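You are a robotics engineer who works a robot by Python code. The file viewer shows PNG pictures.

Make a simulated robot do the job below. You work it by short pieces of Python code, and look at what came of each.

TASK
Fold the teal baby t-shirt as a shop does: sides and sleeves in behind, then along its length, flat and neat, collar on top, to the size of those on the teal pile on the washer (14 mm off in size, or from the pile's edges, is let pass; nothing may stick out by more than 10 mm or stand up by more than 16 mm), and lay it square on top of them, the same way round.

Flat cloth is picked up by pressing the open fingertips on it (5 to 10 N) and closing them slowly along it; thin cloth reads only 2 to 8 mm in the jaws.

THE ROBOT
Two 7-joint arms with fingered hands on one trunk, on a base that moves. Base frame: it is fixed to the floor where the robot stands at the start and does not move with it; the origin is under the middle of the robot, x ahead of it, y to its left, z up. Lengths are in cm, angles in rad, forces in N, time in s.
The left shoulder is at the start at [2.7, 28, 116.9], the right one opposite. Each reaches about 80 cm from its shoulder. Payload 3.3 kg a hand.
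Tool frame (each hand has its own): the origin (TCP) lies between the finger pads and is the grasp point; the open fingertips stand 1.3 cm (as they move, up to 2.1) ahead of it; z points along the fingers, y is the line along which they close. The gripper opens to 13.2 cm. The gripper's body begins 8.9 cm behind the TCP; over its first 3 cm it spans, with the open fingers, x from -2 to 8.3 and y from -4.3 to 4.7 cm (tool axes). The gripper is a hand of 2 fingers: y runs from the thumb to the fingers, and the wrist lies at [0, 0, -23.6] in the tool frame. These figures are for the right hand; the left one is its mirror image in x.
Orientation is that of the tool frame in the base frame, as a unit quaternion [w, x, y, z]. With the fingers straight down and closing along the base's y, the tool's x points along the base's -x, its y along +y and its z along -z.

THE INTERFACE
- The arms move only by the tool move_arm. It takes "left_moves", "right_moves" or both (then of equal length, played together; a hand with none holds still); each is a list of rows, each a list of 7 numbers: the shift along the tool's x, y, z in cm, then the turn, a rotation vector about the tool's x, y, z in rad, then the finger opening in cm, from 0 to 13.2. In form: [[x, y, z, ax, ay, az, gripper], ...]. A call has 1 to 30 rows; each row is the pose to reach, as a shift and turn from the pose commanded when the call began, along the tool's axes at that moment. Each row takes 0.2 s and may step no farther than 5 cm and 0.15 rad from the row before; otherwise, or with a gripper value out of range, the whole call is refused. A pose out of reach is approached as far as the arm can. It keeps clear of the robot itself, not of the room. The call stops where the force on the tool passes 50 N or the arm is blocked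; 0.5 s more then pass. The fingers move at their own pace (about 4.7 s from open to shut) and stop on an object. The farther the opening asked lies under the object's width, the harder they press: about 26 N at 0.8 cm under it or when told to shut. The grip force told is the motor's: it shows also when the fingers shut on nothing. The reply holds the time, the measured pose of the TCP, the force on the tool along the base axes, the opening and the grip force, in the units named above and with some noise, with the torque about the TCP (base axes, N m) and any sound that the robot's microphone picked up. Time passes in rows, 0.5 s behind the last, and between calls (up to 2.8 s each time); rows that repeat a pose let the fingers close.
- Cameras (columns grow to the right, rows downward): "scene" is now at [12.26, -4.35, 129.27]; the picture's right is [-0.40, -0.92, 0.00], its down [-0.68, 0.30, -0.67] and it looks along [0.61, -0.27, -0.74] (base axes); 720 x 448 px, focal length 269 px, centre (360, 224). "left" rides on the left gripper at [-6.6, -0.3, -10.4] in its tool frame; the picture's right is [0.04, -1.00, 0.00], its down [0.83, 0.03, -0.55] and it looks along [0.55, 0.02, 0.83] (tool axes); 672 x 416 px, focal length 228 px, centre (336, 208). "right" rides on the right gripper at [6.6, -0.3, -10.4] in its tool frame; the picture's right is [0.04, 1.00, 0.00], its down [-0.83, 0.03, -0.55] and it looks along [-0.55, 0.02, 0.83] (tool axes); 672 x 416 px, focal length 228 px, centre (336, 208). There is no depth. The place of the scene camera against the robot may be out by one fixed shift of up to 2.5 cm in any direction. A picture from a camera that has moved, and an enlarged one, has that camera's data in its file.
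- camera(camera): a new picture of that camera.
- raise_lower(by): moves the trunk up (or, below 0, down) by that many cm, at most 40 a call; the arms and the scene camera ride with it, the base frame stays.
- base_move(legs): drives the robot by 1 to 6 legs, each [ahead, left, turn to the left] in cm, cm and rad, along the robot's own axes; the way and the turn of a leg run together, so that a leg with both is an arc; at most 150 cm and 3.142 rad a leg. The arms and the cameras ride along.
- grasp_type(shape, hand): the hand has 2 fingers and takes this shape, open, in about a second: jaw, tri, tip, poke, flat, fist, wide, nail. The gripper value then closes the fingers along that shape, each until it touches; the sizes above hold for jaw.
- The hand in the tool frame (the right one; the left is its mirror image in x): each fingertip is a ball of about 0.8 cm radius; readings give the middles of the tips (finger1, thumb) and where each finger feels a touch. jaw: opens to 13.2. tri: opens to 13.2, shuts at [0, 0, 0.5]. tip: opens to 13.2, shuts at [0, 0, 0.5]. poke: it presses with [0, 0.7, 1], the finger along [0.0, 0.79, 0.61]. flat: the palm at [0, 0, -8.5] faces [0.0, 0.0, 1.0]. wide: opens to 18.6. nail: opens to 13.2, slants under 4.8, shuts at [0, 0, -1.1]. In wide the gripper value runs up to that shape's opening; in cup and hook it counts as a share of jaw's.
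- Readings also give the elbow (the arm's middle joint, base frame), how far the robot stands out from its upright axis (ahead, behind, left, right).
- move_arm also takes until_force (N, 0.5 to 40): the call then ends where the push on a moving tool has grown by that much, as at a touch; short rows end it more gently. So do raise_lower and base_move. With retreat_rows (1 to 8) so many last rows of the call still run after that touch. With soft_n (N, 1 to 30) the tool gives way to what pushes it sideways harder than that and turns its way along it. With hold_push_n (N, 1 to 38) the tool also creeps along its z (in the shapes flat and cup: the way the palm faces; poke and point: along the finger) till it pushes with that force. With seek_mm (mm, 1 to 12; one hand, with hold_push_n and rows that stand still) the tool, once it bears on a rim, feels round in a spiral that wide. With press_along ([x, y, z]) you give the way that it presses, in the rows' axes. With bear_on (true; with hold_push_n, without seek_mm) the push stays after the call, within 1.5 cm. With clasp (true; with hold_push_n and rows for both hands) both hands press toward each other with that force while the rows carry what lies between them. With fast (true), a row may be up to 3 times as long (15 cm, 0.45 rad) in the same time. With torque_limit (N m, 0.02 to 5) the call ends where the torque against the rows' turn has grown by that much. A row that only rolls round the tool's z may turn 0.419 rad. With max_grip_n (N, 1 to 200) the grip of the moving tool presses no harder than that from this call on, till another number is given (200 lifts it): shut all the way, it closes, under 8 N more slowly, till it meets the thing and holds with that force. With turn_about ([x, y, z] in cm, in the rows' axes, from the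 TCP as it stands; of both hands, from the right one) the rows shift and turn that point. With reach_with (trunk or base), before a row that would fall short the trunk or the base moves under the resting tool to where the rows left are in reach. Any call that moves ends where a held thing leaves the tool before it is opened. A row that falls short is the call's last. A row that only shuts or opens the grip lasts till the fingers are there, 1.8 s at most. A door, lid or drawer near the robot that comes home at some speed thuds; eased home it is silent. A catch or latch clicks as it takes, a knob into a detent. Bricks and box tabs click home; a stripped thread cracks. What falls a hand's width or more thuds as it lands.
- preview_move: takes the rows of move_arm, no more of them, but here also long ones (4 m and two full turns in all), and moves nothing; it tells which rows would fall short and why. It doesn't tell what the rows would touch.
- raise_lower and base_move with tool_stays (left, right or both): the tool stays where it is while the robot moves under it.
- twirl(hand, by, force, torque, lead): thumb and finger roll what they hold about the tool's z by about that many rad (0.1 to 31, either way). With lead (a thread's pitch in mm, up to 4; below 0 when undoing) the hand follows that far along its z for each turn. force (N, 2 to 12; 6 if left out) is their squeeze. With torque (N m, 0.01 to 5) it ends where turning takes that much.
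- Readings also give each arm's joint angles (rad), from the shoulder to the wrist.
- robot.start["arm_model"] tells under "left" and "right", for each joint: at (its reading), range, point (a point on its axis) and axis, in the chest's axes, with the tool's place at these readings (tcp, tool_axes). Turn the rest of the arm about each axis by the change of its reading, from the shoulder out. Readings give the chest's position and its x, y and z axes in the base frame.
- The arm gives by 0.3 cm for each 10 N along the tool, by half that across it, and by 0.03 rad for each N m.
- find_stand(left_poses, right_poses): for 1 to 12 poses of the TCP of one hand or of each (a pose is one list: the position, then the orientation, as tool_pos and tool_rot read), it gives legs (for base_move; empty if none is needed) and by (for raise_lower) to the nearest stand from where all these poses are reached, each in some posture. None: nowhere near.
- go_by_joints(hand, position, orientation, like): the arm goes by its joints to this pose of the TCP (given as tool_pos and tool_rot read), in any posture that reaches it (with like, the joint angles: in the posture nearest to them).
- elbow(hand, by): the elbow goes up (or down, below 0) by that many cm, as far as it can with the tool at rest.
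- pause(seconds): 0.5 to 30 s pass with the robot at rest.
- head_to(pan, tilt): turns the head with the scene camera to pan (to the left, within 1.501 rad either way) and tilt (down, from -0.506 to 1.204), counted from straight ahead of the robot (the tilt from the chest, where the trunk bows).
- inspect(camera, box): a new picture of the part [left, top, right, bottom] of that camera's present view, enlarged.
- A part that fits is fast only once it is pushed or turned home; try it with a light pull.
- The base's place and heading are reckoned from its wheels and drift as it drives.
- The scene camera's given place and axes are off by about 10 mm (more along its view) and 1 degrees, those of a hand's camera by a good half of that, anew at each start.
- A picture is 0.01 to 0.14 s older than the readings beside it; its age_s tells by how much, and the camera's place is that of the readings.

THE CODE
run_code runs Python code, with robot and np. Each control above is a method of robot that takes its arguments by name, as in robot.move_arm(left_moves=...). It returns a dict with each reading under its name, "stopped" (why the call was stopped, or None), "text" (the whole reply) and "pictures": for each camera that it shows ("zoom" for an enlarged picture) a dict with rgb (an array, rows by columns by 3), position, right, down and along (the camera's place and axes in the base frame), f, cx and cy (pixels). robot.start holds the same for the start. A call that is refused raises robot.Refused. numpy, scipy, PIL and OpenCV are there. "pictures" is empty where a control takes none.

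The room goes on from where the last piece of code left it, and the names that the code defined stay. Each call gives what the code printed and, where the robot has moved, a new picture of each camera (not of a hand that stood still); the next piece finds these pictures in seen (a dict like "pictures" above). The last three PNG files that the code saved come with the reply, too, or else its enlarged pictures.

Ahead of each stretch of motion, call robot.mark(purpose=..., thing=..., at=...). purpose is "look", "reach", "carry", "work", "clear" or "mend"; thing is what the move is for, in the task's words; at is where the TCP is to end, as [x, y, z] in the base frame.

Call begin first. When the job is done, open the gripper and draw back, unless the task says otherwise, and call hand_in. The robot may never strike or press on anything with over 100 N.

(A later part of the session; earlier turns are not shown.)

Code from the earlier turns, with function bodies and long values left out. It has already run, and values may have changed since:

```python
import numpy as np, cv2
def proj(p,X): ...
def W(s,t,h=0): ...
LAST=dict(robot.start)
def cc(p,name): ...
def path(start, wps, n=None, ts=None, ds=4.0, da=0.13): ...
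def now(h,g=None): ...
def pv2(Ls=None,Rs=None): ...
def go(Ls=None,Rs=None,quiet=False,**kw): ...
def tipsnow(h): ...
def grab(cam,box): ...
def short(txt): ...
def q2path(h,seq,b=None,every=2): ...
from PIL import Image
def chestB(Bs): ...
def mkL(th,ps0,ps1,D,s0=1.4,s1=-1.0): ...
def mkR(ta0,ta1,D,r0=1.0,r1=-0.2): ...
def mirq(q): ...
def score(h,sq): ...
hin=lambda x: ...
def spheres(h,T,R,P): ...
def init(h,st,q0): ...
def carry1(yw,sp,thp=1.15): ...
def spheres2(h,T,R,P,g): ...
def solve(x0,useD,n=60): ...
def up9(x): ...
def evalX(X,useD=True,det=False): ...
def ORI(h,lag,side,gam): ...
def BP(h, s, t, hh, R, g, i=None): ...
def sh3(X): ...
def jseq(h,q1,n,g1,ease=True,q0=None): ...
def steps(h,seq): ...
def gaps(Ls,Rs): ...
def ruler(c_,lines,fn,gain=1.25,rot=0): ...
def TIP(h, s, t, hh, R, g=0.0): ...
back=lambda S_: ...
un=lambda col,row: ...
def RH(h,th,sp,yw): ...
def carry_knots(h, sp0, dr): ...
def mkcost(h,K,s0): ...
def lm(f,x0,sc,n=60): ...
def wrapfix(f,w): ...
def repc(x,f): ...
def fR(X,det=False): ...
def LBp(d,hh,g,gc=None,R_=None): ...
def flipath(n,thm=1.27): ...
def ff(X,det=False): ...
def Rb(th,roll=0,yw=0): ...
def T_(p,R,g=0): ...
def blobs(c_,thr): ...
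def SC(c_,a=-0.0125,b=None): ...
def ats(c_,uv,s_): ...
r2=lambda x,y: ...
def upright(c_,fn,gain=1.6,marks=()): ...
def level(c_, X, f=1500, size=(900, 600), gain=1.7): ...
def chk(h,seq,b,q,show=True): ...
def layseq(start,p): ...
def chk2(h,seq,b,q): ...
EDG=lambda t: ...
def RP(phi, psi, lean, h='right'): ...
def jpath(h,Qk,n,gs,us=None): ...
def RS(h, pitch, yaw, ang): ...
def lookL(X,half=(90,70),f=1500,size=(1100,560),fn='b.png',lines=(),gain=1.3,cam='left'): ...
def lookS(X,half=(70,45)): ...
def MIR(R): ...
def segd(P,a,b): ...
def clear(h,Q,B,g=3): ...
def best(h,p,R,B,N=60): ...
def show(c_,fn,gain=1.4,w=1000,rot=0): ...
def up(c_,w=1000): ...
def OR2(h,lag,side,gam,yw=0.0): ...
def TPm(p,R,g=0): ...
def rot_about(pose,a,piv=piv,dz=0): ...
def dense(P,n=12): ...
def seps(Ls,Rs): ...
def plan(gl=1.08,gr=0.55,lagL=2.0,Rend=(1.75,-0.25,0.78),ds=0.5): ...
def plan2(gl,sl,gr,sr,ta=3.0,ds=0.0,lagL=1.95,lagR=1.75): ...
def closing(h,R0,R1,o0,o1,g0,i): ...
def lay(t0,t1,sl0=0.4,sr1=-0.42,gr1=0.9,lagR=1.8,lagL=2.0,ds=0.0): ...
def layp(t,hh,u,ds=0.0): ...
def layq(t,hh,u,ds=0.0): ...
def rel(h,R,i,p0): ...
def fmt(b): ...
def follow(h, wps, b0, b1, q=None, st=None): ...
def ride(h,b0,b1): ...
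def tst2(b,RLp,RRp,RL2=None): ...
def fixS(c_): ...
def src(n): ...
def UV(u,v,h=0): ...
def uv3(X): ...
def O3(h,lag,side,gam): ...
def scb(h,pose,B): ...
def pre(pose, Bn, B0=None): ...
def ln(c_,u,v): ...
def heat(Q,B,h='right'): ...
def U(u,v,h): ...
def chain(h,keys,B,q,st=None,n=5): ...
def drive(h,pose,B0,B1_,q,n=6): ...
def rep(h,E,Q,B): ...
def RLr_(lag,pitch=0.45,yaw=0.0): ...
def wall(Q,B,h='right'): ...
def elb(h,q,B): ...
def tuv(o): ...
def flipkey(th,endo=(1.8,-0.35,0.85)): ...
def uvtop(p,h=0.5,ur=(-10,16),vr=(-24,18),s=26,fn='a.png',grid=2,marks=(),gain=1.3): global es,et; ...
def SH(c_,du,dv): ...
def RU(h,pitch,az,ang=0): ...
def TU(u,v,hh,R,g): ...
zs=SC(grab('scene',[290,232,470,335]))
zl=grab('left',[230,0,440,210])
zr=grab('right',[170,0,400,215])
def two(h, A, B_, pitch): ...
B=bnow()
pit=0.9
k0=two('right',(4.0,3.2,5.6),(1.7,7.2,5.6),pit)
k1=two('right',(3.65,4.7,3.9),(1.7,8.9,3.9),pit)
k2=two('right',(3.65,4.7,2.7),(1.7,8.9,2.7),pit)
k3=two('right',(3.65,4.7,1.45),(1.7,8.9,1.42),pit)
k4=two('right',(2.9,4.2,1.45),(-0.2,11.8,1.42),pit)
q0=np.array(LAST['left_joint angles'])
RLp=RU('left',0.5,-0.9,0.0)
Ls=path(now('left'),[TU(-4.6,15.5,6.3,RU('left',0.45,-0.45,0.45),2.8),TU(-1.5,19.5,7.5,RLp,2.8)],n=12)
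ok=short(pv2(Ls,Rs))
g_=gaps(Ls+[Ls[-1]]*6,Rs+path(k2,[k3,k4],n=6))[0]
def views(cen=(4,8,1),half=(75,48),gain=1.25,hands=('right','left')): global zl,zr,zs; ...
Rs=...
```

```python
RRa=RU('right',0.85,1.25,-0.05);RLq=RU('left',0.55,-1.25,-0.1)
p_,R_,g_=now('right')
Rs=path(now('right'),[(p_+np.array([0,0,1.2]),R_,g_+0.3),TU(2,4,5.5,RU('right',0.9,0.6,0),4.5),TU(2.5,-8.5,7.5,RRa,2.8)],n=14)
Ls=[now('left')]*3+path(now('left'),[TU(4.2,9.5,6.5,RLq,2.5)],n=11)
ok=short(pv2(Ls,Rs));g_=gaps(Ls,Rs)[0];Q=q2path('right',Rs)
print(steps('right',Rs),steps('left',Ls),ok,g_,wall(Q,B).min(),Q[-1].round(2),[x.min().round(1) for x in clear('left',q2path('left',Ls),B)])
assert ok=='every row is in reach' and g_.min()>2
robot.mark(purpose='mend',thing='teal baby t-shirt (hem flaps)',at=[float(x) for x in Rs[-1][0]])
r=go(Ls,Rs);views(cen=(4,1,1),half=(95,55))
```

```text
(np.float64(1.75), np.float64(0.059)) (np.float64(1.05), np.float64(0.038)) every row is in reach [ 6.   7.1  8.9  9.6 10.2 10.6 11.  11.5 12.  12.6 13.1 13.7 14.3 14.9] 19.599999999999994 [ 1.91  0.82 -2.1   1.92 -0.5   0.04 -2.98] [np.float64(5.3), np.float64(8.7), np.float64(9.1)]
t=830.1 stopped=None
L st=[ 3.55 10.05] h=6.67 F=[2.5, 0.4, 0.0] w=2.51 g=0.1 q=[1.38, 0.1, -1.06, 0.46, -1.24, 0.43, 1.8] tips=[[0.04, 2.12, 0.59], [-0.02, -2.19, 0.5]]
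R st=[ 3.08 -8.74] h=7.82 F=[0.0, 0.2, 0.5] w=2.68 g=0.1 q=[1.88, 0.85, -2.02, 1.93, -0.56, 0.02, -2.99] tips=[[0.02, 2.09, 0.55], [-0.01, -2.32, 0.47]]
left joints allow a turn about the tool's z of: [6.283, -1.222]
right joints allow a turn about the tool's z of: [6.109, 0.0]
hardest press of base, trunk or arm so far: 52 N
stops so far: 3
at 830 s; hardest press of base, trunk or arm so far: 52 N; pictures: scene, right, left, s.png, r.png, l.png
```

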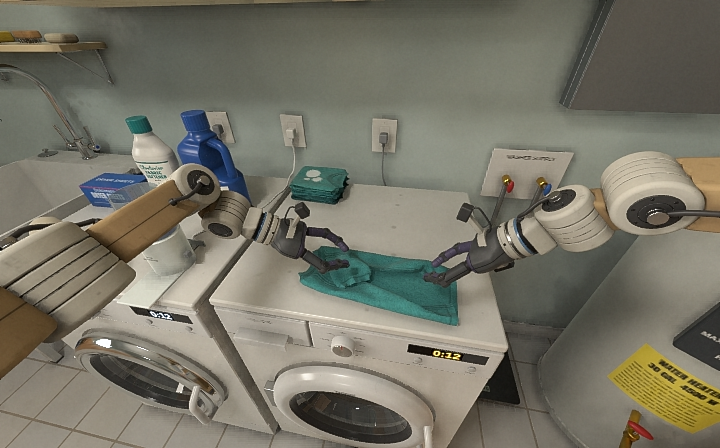

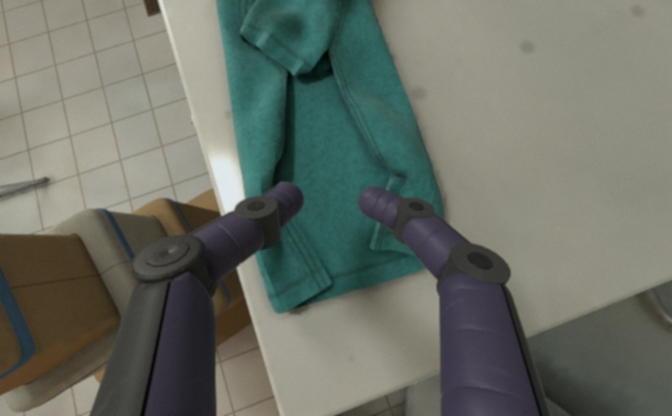

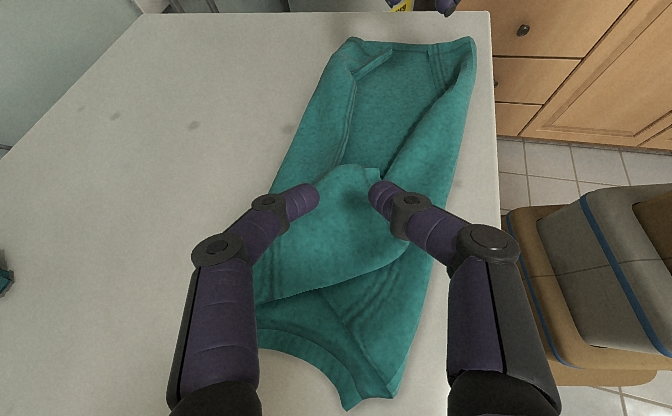

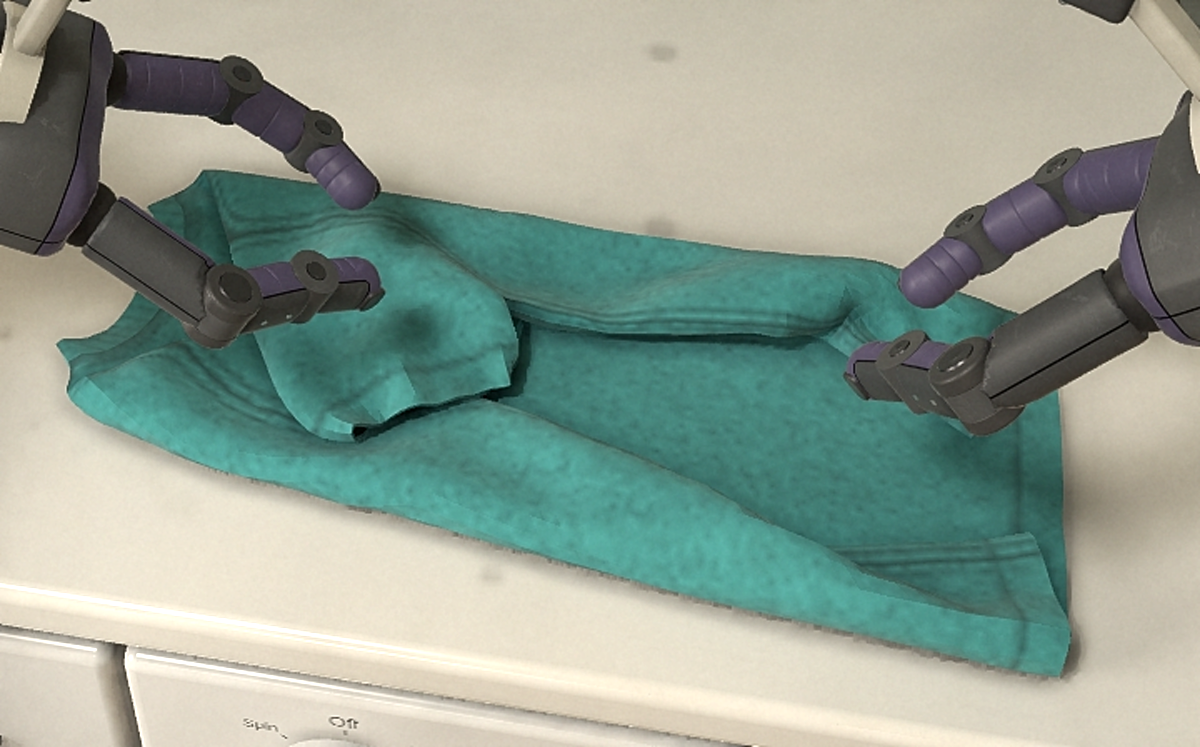

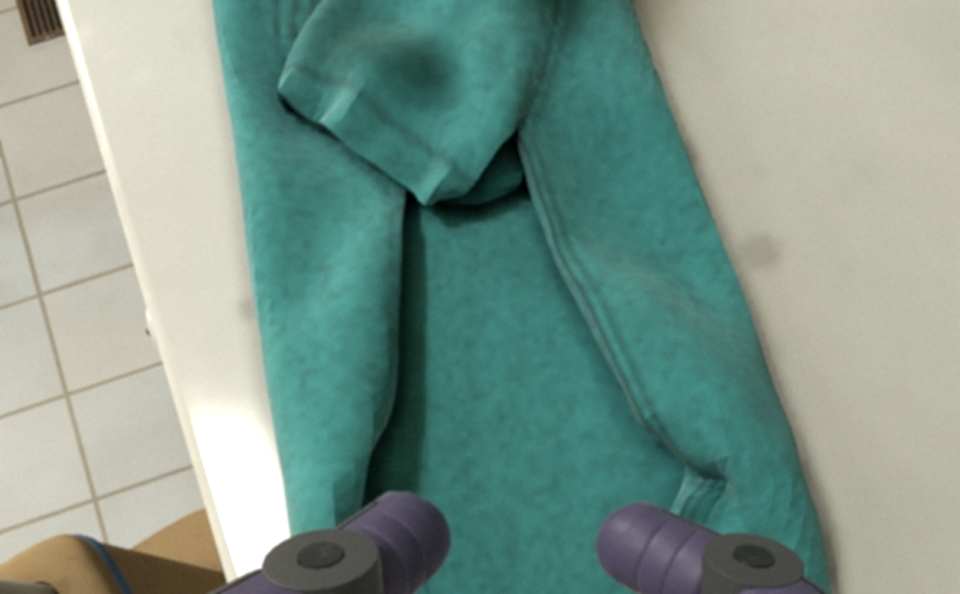

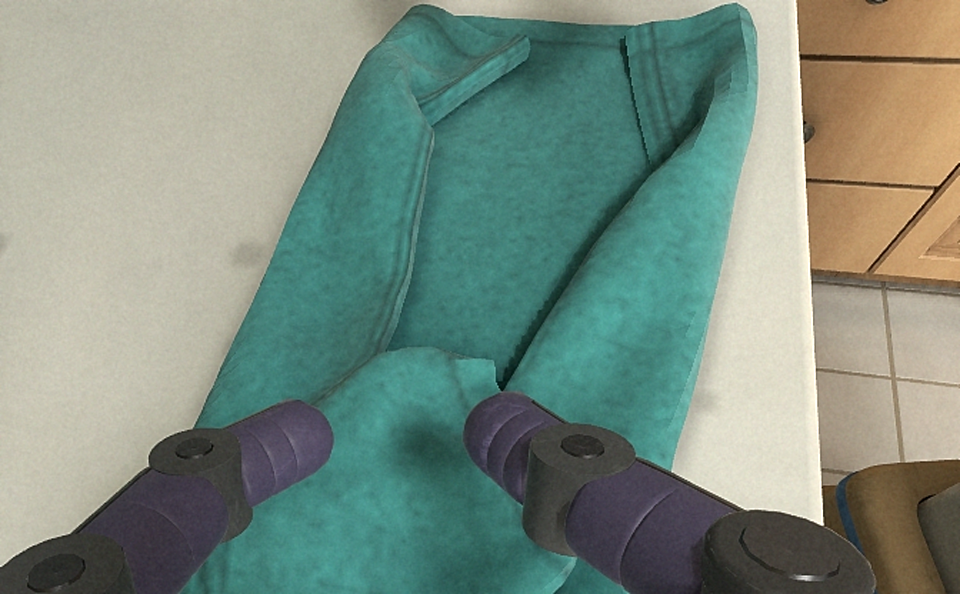

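```python
zl2=up(grab('left',[310,20,490,200]),900);Image.fromarray(np.clip(zl2['rgb']*1.3,0,255).astype('u1')).save('l.png')
zr2=up(grab('right',[225,0,465,320]),720);Image.fromarray(np.clip(zr2['rgb']*1.3,0,255).astype('u1')).save('r.png')
zs2=up(zs,1200)
uvtop(zr2,h=0.8,ur=(-7,14),vr=(-18,12),s=36,fn='a.png')
```

```text
at 830 s; hardest press of base, trunk or arm so far: 52 N; pictures: l.png, r.png, a.png
```

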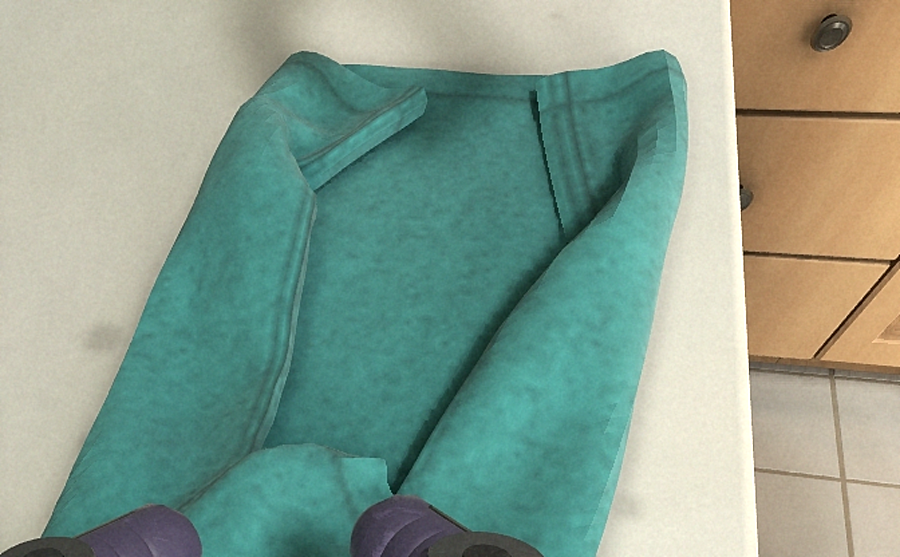

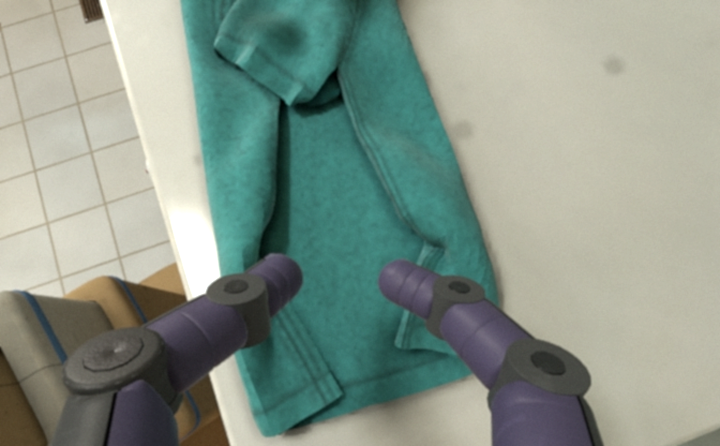

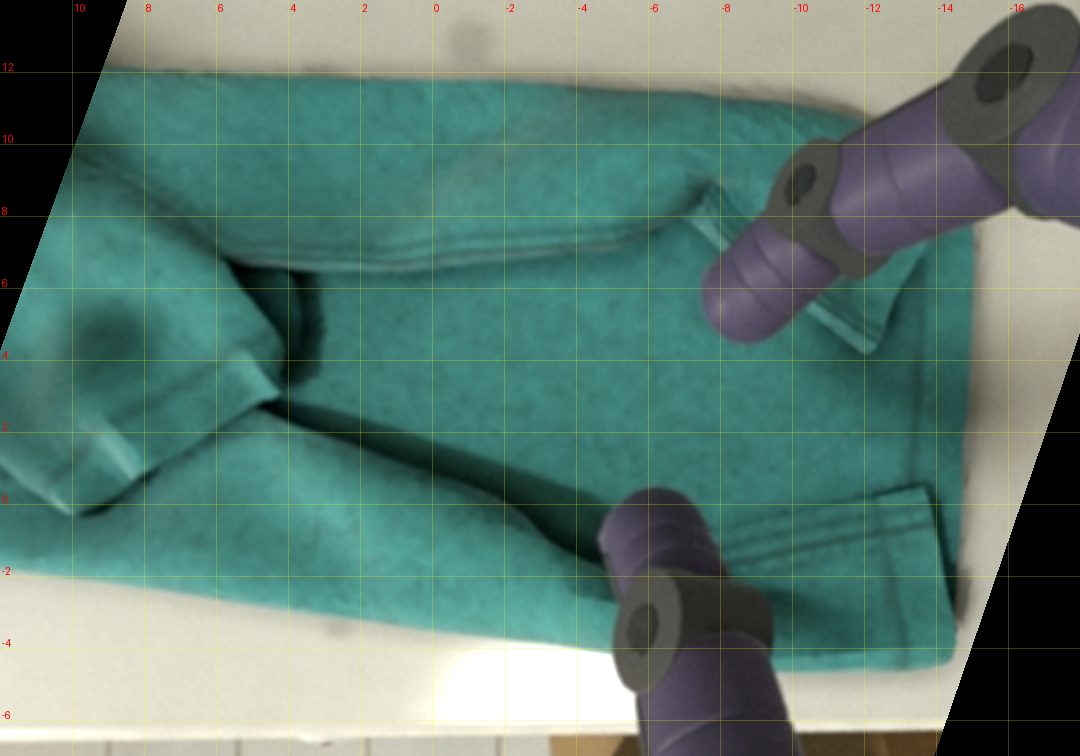

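```python
print('near corner',tuv([(zl2,537,80),(zr2,343,392),(zs2,1033,534)]))
print('far corner',tuv([(zl2,425,90),(zr2,396,346)]))
print('far kink',tuv([(zl2,300,163),(zr2,430,243),(zs2,845,320)]))
print('cuff lower',tuv([(zl2,386,459),(zr2,290,104),(zs2,508,385)]))
print('cuff top',tuv([(zr2,215,47),(zs2,353,437)]))
print('near hem outer',tuv([(zl2,668,52),(zr2,268,434),(zs2,1068,650)]))
qL=np.array(LAST['left_joint angles'])
for az in (-1.25,-1.1,-0.95):
  for p_ in (0.5,0.6):
    R=RU('left',p_,az,0);E,Q=chain('left',[TU(4.6,5.5,1.25,R,2.6)],B,qL,st=now('left'),n=6);print(az,p_,rep('left',E,Q,B),Q[-1].round(2),clear('left',Q,B)[0].min().round(1))
```

```text
near corner (array([  0.5 , -13.58,   0.92]), array([0.03, 0.05, 0.03]))
far corner (array([  4.22, -12.12,   1.36]), array([0.08, 0.08]))
far kink (array([ 7.87, -7.43,  1.78]), array([0.02, 0.08, 0.09]))
cuff lower (array([3.09, 3.75, 1.44]), array([0.06, 0.05, 0.08]))
cuff top (array([-0.25,  8.51,  1.8 ]), array([0.23, 0.23]))
near hem outer (array([ -3.83, -14.24,   1.48]), array([0.18, 0.09, 0.11]))
-1.25 0.5 l e0.0 q2 -0.01 db 7.0 [ 1.29 -0.01 -1.24  0.34 -1.02  0.61  1.93] 9.4
-1.25 0.6 l e0.0 q2 -0.03 db 6.8 [ 1.32 -0.03 -1.21  0.34 -1.08  0.49  1.93] 9.6
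-1.1 0.5 l e0.0 q2 0.12 db 8.4 [ 1.    0.14 -0.72  0.86 -1.06  0.02  1.98] 8.9
-1.1 0.6 l e0.0 q2 0.12 db 8.4 [ 1.06  0.12 -0.77  0.86 -1.09 -0.06  2.05] 9.1
-0.95 0.5 l e0.0 q2 0.14 db 8.0 [ 0.83  0.16 -0.61  1.15 -0.97 -0.22  2.1 ] 8.6
-0.95 0.6 l e0.0 q2 0.14 db 8.2 [ 0.91  0.15 -0.66  1.13 -1.02 -0.29  2.19] 8.8
at 830 s; hardest press of base, trunk or arm so far: 52 N; pictures: none, as the robot has not moved
```

```python
RLq=RU('left',0.6,-1.1,0)
Ls=path(now('left'),[TU(4.6,5.9,3.2,RLq,2.6),TU(4.6,5.6,1.3,RLq,2.6)],n=9)
RR1=RU('right',0.85,1.0,-0.05);RR2=RU('right',0.85,1.2,-0.05)
Rs=path(now('right'),[TU(5.6,-11.0,4.6,RR1,0.6),TU(6.1,-11.4,2.6,RR1,0)],n=9)
Rs=[(p,R,0 if i>0 else 1.3) for i,(p,R,g) in enumerate(Rs)]
ok=short(pv2(Ls,Rs));print(ok,gaps(Ls,Rs)[0].min());assert ok=='every row is in reach'
robot.mark(purpose='mend',thing='teal baby t-shirt (far hem flap)',at=[float(x) for x in Rs[-1][0]])
r=go(Ls,Rs);print([uv3(t) for t in tipsnow('right')],[uv3(t) for t in tipsnow('left')]);views(cen=(4,-7,1),half=(80,50))
```

```text
every row is in reach 13.8
t=833.1 stopped=None
L st=[3.7  6.27] h=1.58 F=[2.7, -0.1, 0.9] w=2.72 g=0.1 q=[1.06, 0.15, -0.8, 0.92, -1.08, -0.04, 2.11] tips=[[0.03, 2.13, 0.55], [-0.02, -2.19, 0.5]]
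R st=[  6.92 -10.97] h=2.94 F=[-0.1, 0.0, 0.5] w=0.00 g=3.3 q=[1.75, 0.86, -2.04, 1.88, -0.49, -0.18, -2.91] tips=[[0.0, 0.71, 0.49], [0.02, -0.52, 0.4]]
left joints allow a turn about the tool's z of: [6.283, -1.571]
right joints allow a turn about the tool's z of: [6.109, -0.175]
hardest press of base, trunk or arm so far: 52 N
stops so far: 3
[array([  6.72, -11.65,   2.55]), array([  5.69, -10.99,   2.67])] [array([6.31, 6.52, 1.25]), array([2.46, 4.56, 1.31])]
at 833 s; hardest press of base, trunk or arm so far: 52 N; pictures: scene, right, left, s.png, r.png, l.png
```

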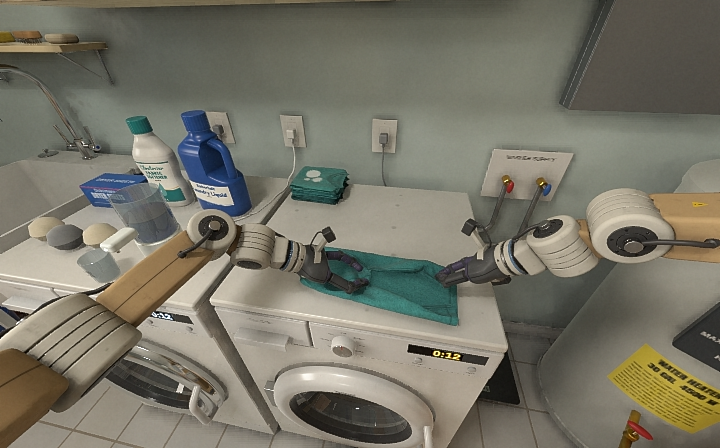

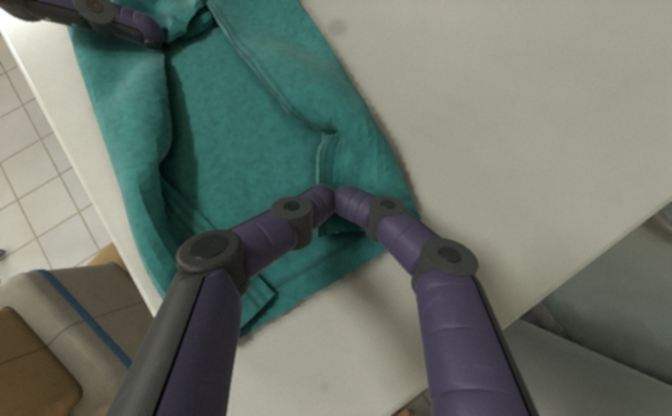

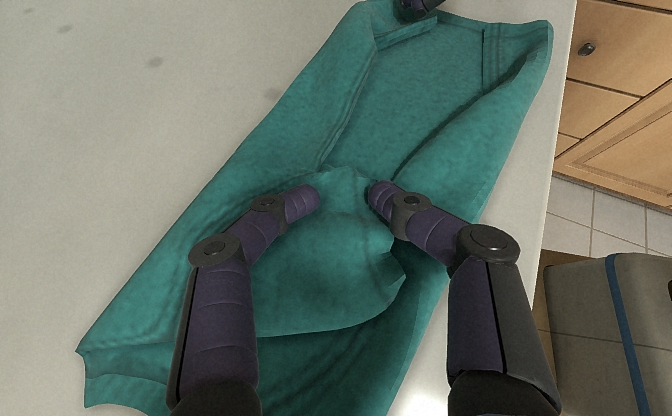

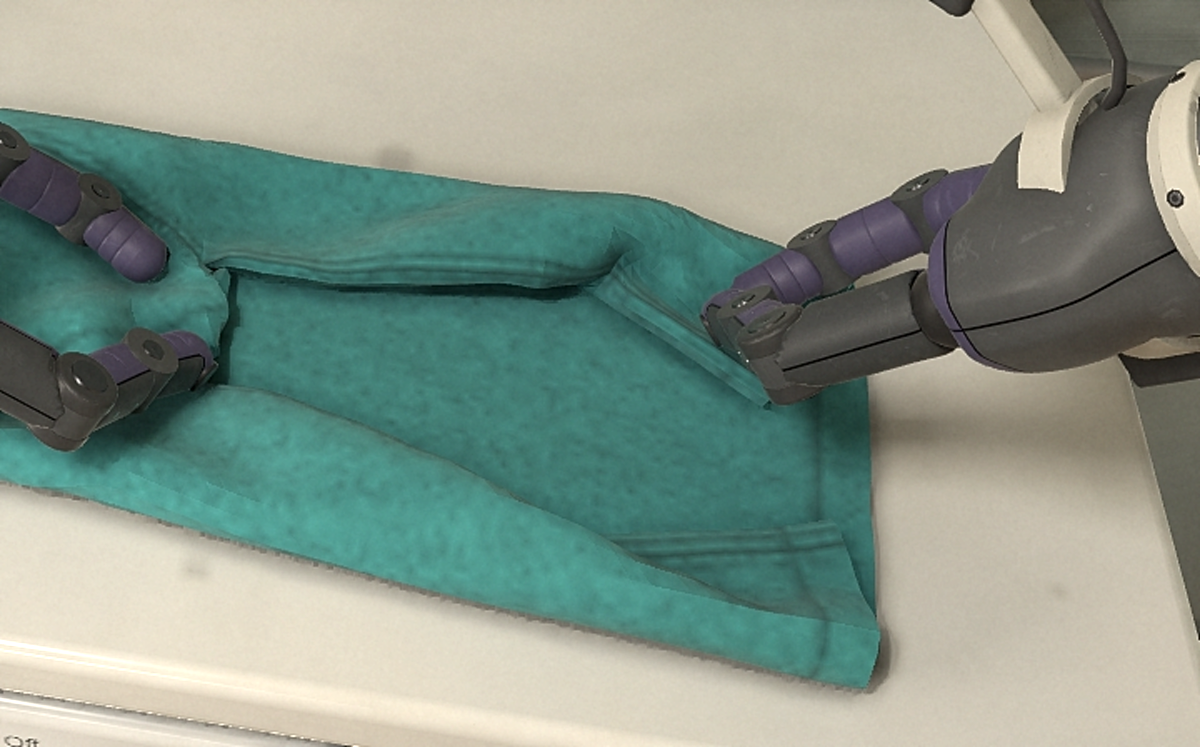

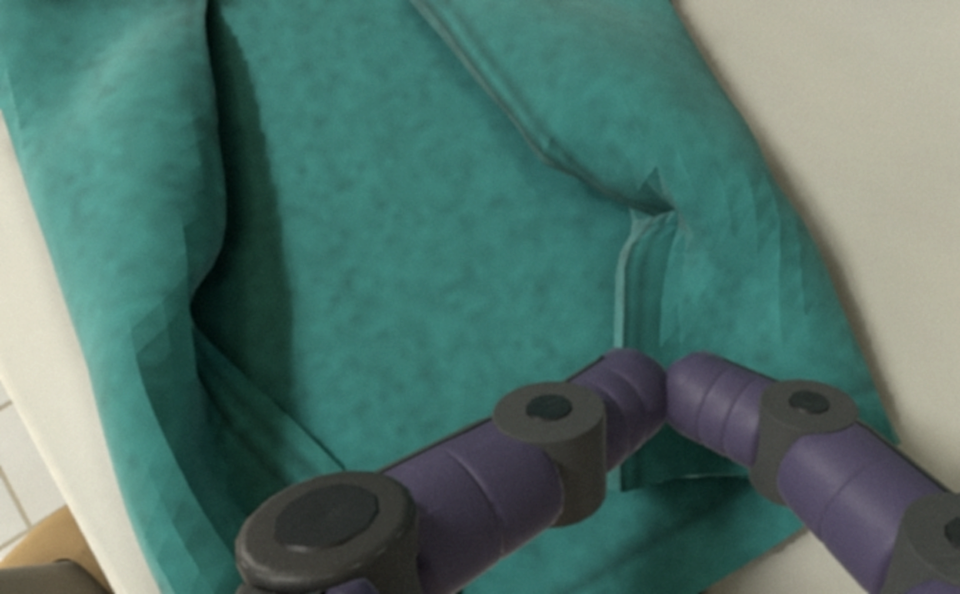

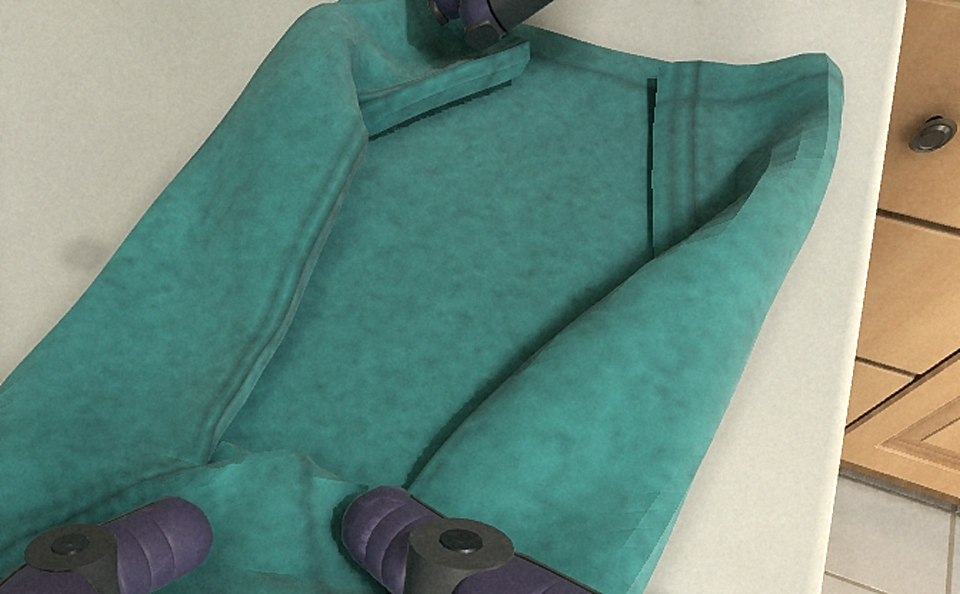

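```python
Rs=[TU(6.0,-11.4,1.8,RR1,0),TU(5.95,-11.5,1.3,RR1,0)]+path(TU(5.95,-11.5,1.3,RR1,0),[TU(5.8,-12.0,1.17,RR1,0),TU(5.2,-13.9,1.17,RR2,0)],n=6)
r=go(None,Rs);print([uv3(t) for t in tipsnow('right')]);views(cen=(4,-7,1),half=(80,50))
```

```text
t=835.4 stopped=None
L st=[3.7  6.26] h=1.58 F=[2.3, 0.2, 0.7] w=2.74 g=0.0 q=[1.06, 0.15, -0.8, 0.92, -1.08, -0.04, 2.11] tips=[[0.03, 2.13, 0.55], [-0.02, -2.19, 0.5]]
R st=[  6.25 -13.54] h=1.61 F=[-0.3, 0.2, 0.6] w=0.00 g=13.9 q=[2.0, 0.77, -2.56, 1.82, -0.11, 0.08, -3.01] tips=[[0.11, 0.67, 0.58], [-0.12, -0.31, 0.46]]
right joints allow a turn about the tool's z of: [6.283, 0.0]
hardest press of base, trunk or arm so far: 52 N
stops so far: 3
[array([  5.87, -13.87,   1.22]), array([  4.87, -13.7 ,   1.19])]
at 836 s; hardest press of base, trunk or arm so far: 52 N; pictures: scene, right, s.png, r.png, l.png
```

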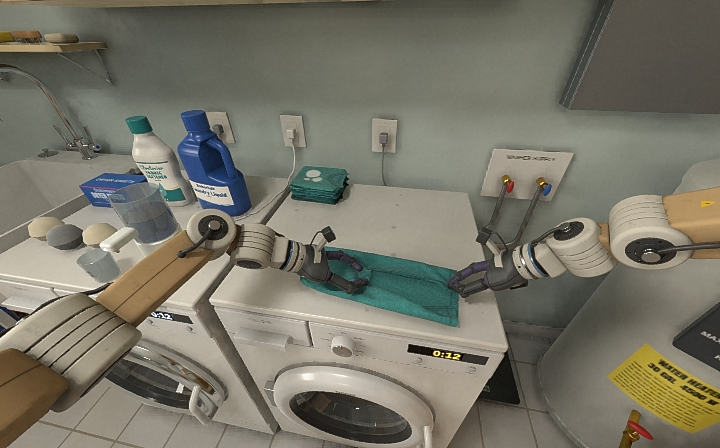

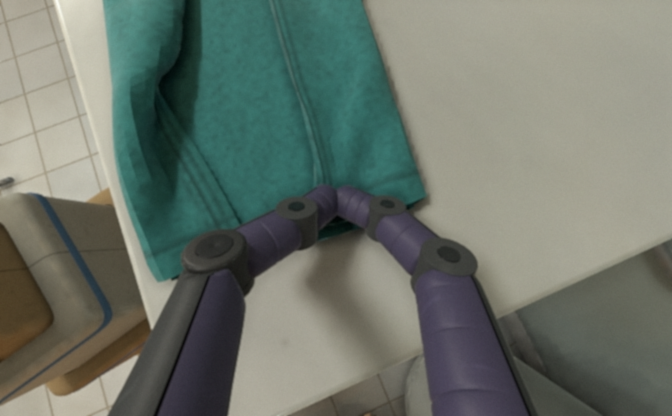

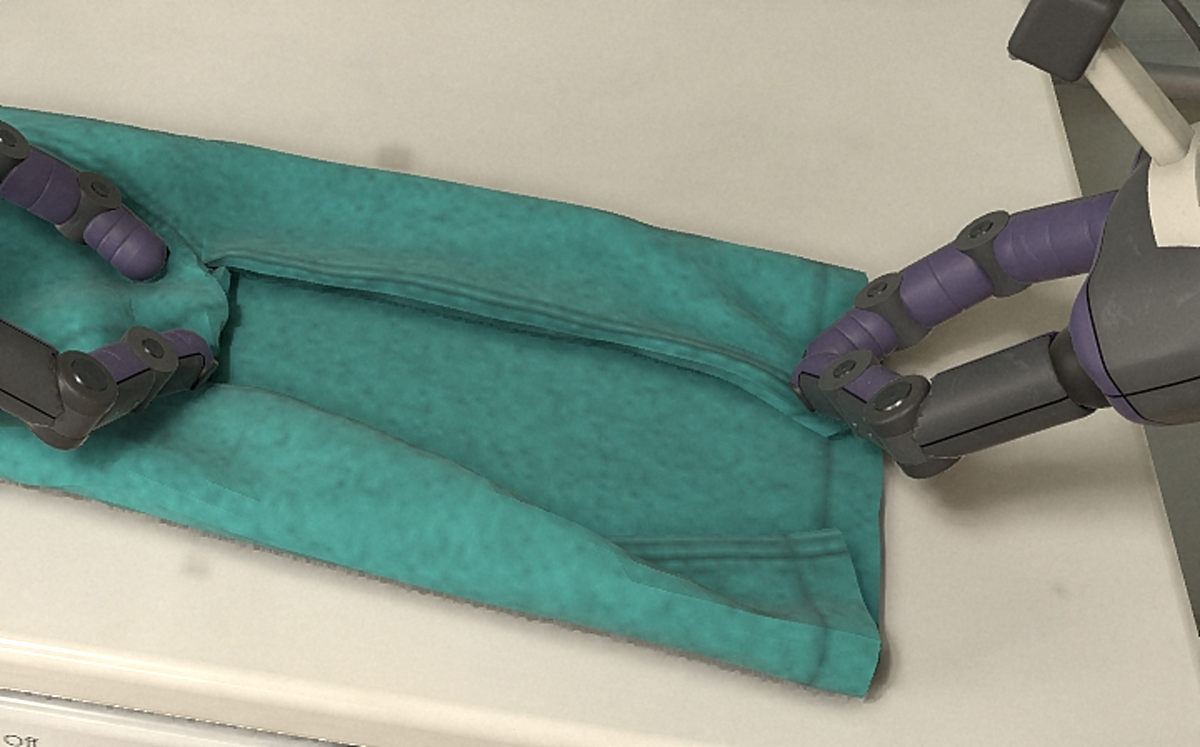

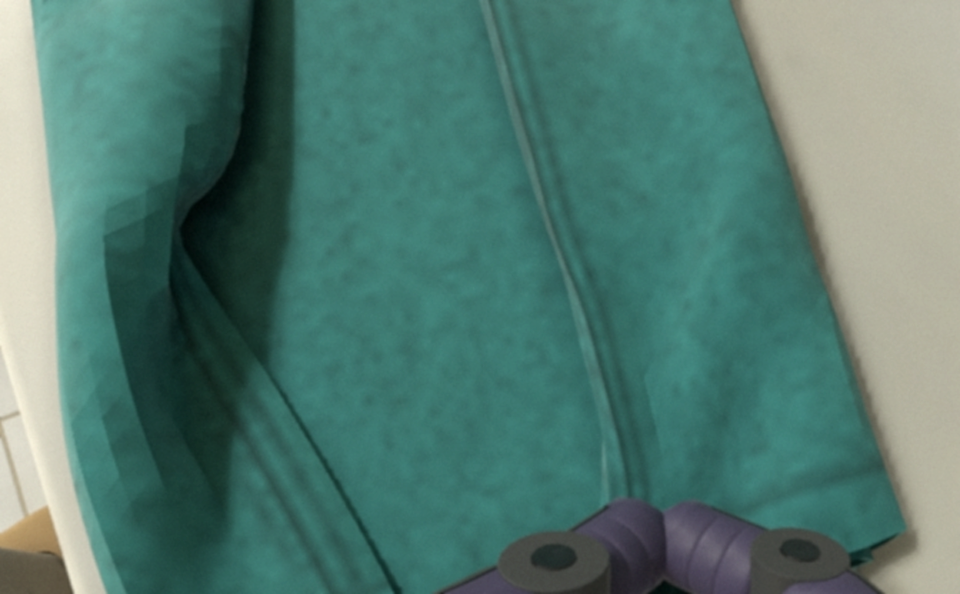

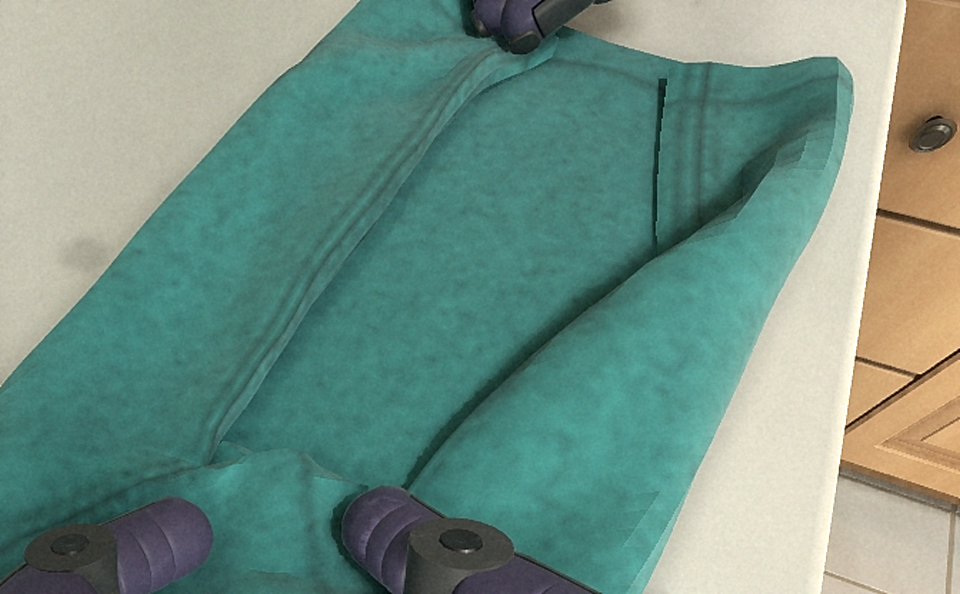

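```python
RR3=RU('right',0.9,0.8,-0.1)
Rs=path(now('right',0),[TU(5.2,-14.0,2.6,RR2,0),TU(2.0,-13.0,3.6,RU('right',0.9,1.0,-0.1),0),TU(-0.8,-11.4,2.6,RR3,0),TU(-1.0,-11.2,1.25,RR3,0)],n=10)
Rs+=path(Rs[-1],[TU(-0.7,-11.5,1.17,RR3,0),TU(0.5,-12.8,1.17,RR3,0)],n=5)
ok=short(pv2(None,Rs));print(ok,steps('right',Rs));assert ok=='every row is in reach'
robot.mark(purpose='mend',thing='teal baby t-shirt (near hem flap)',at=[float(x) for x in Rs[-1][0]])
r=go(None,Rs);print([uv3(t) for t in tipsnow('right')]);views(cen=(3,-7,1),half=(80,50))
```

```text
every row is in reach (np.float64(1.48), np.float64(0.053))
t=839.1 stopped=None
L st=[3.69 6.27] h=1.61 F=[2.2, 0.3, 1.0] w=2.51 g=0.0 q=[1.07, 0.15, -0.8, 0.92, -1.08, -0.04, 2.11] tips=[[0.03, 2.13, 0.55], [-0.02, -2.19, 0.5]]
R st=[  1.33 -13.06] h=1.44 F=[-0.3, 0.8, 1.3] w=0.00 g=14.1 q=[1.83, 0.83, -2.18, 2.18, -0.54, -0.53, -2.51] tips=[[0.11, 0.67, 0.58], [-0.12, -0.31, 0.46]]
right joints allow a turn about the tool's z of: [5.585, -0.524]
hardest press of base, trunk or arm so far: 52 N
stops so far: 3
[array([  0.97, -13.31,   1.01]), array([  0.13, -12.75,   1.03])]
at 839 s; hardest press of base, trunk or arm so far: 52 N; pictures: scene, right, s.png, r.png, l.png
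```

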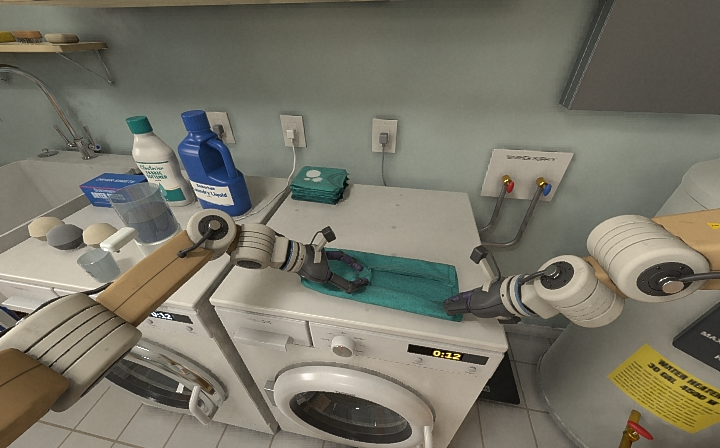

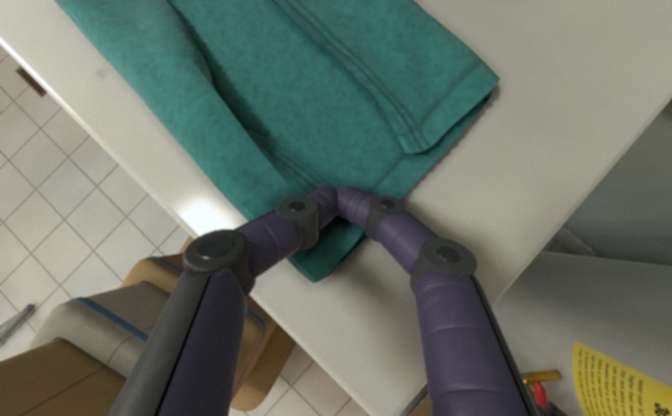

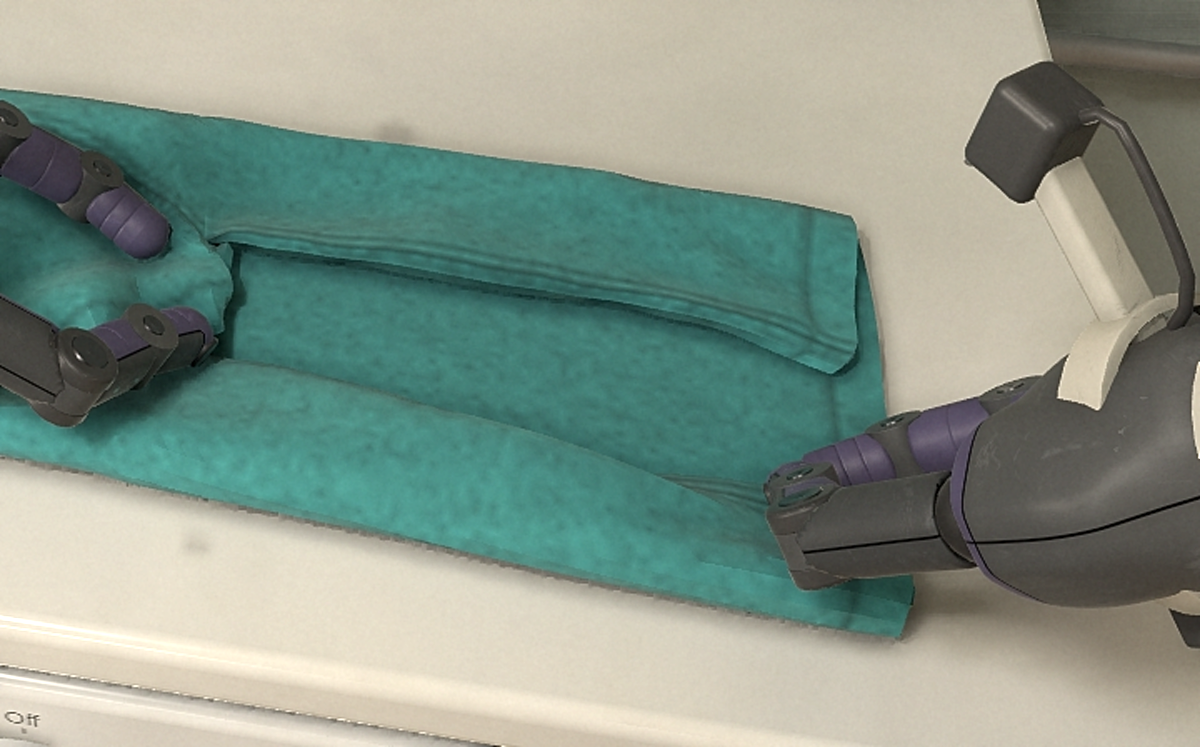

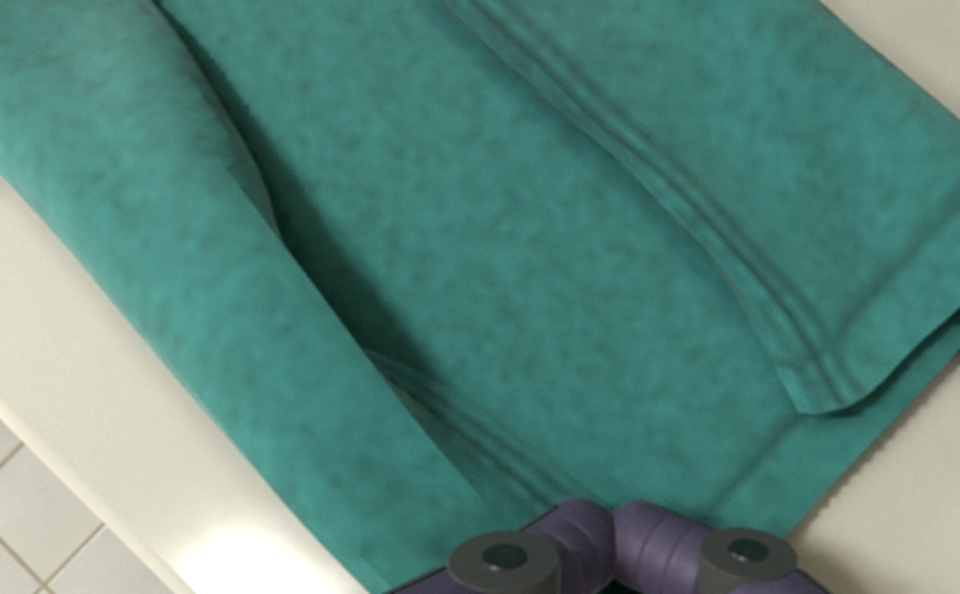

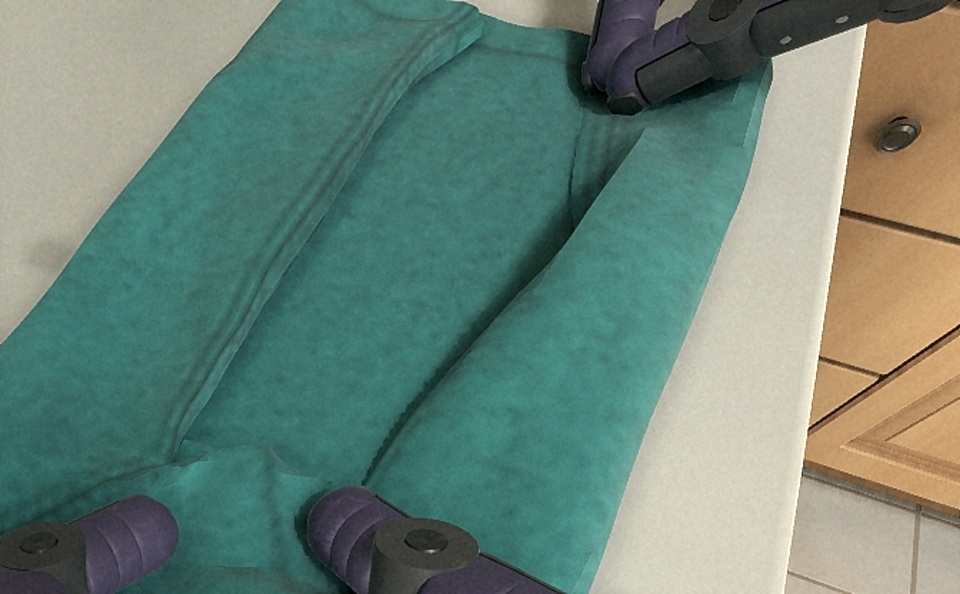

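```python
fr=cc(robot.camera(camera='right')['pictures']['right'],'right')
uvtop(fr,h=0.8,ur=(-7,14),vr=(-19,11),s=36,fn='a.png')
uvtop(zs,h=0.8,ur=(-7,14),vr=(-19,11),s=36,fn='b.png')
zl2=up(grab('left',[340,0,560,200]),990);Image.fromarray(np.clip(zl2['rgb']*1.5,0,255).astype('u1')).save('l.png')
```

```text
at 839 s; hardest press of base, trunk or arm so far: 52 N; pictures: a.png, b.png, l.png
```

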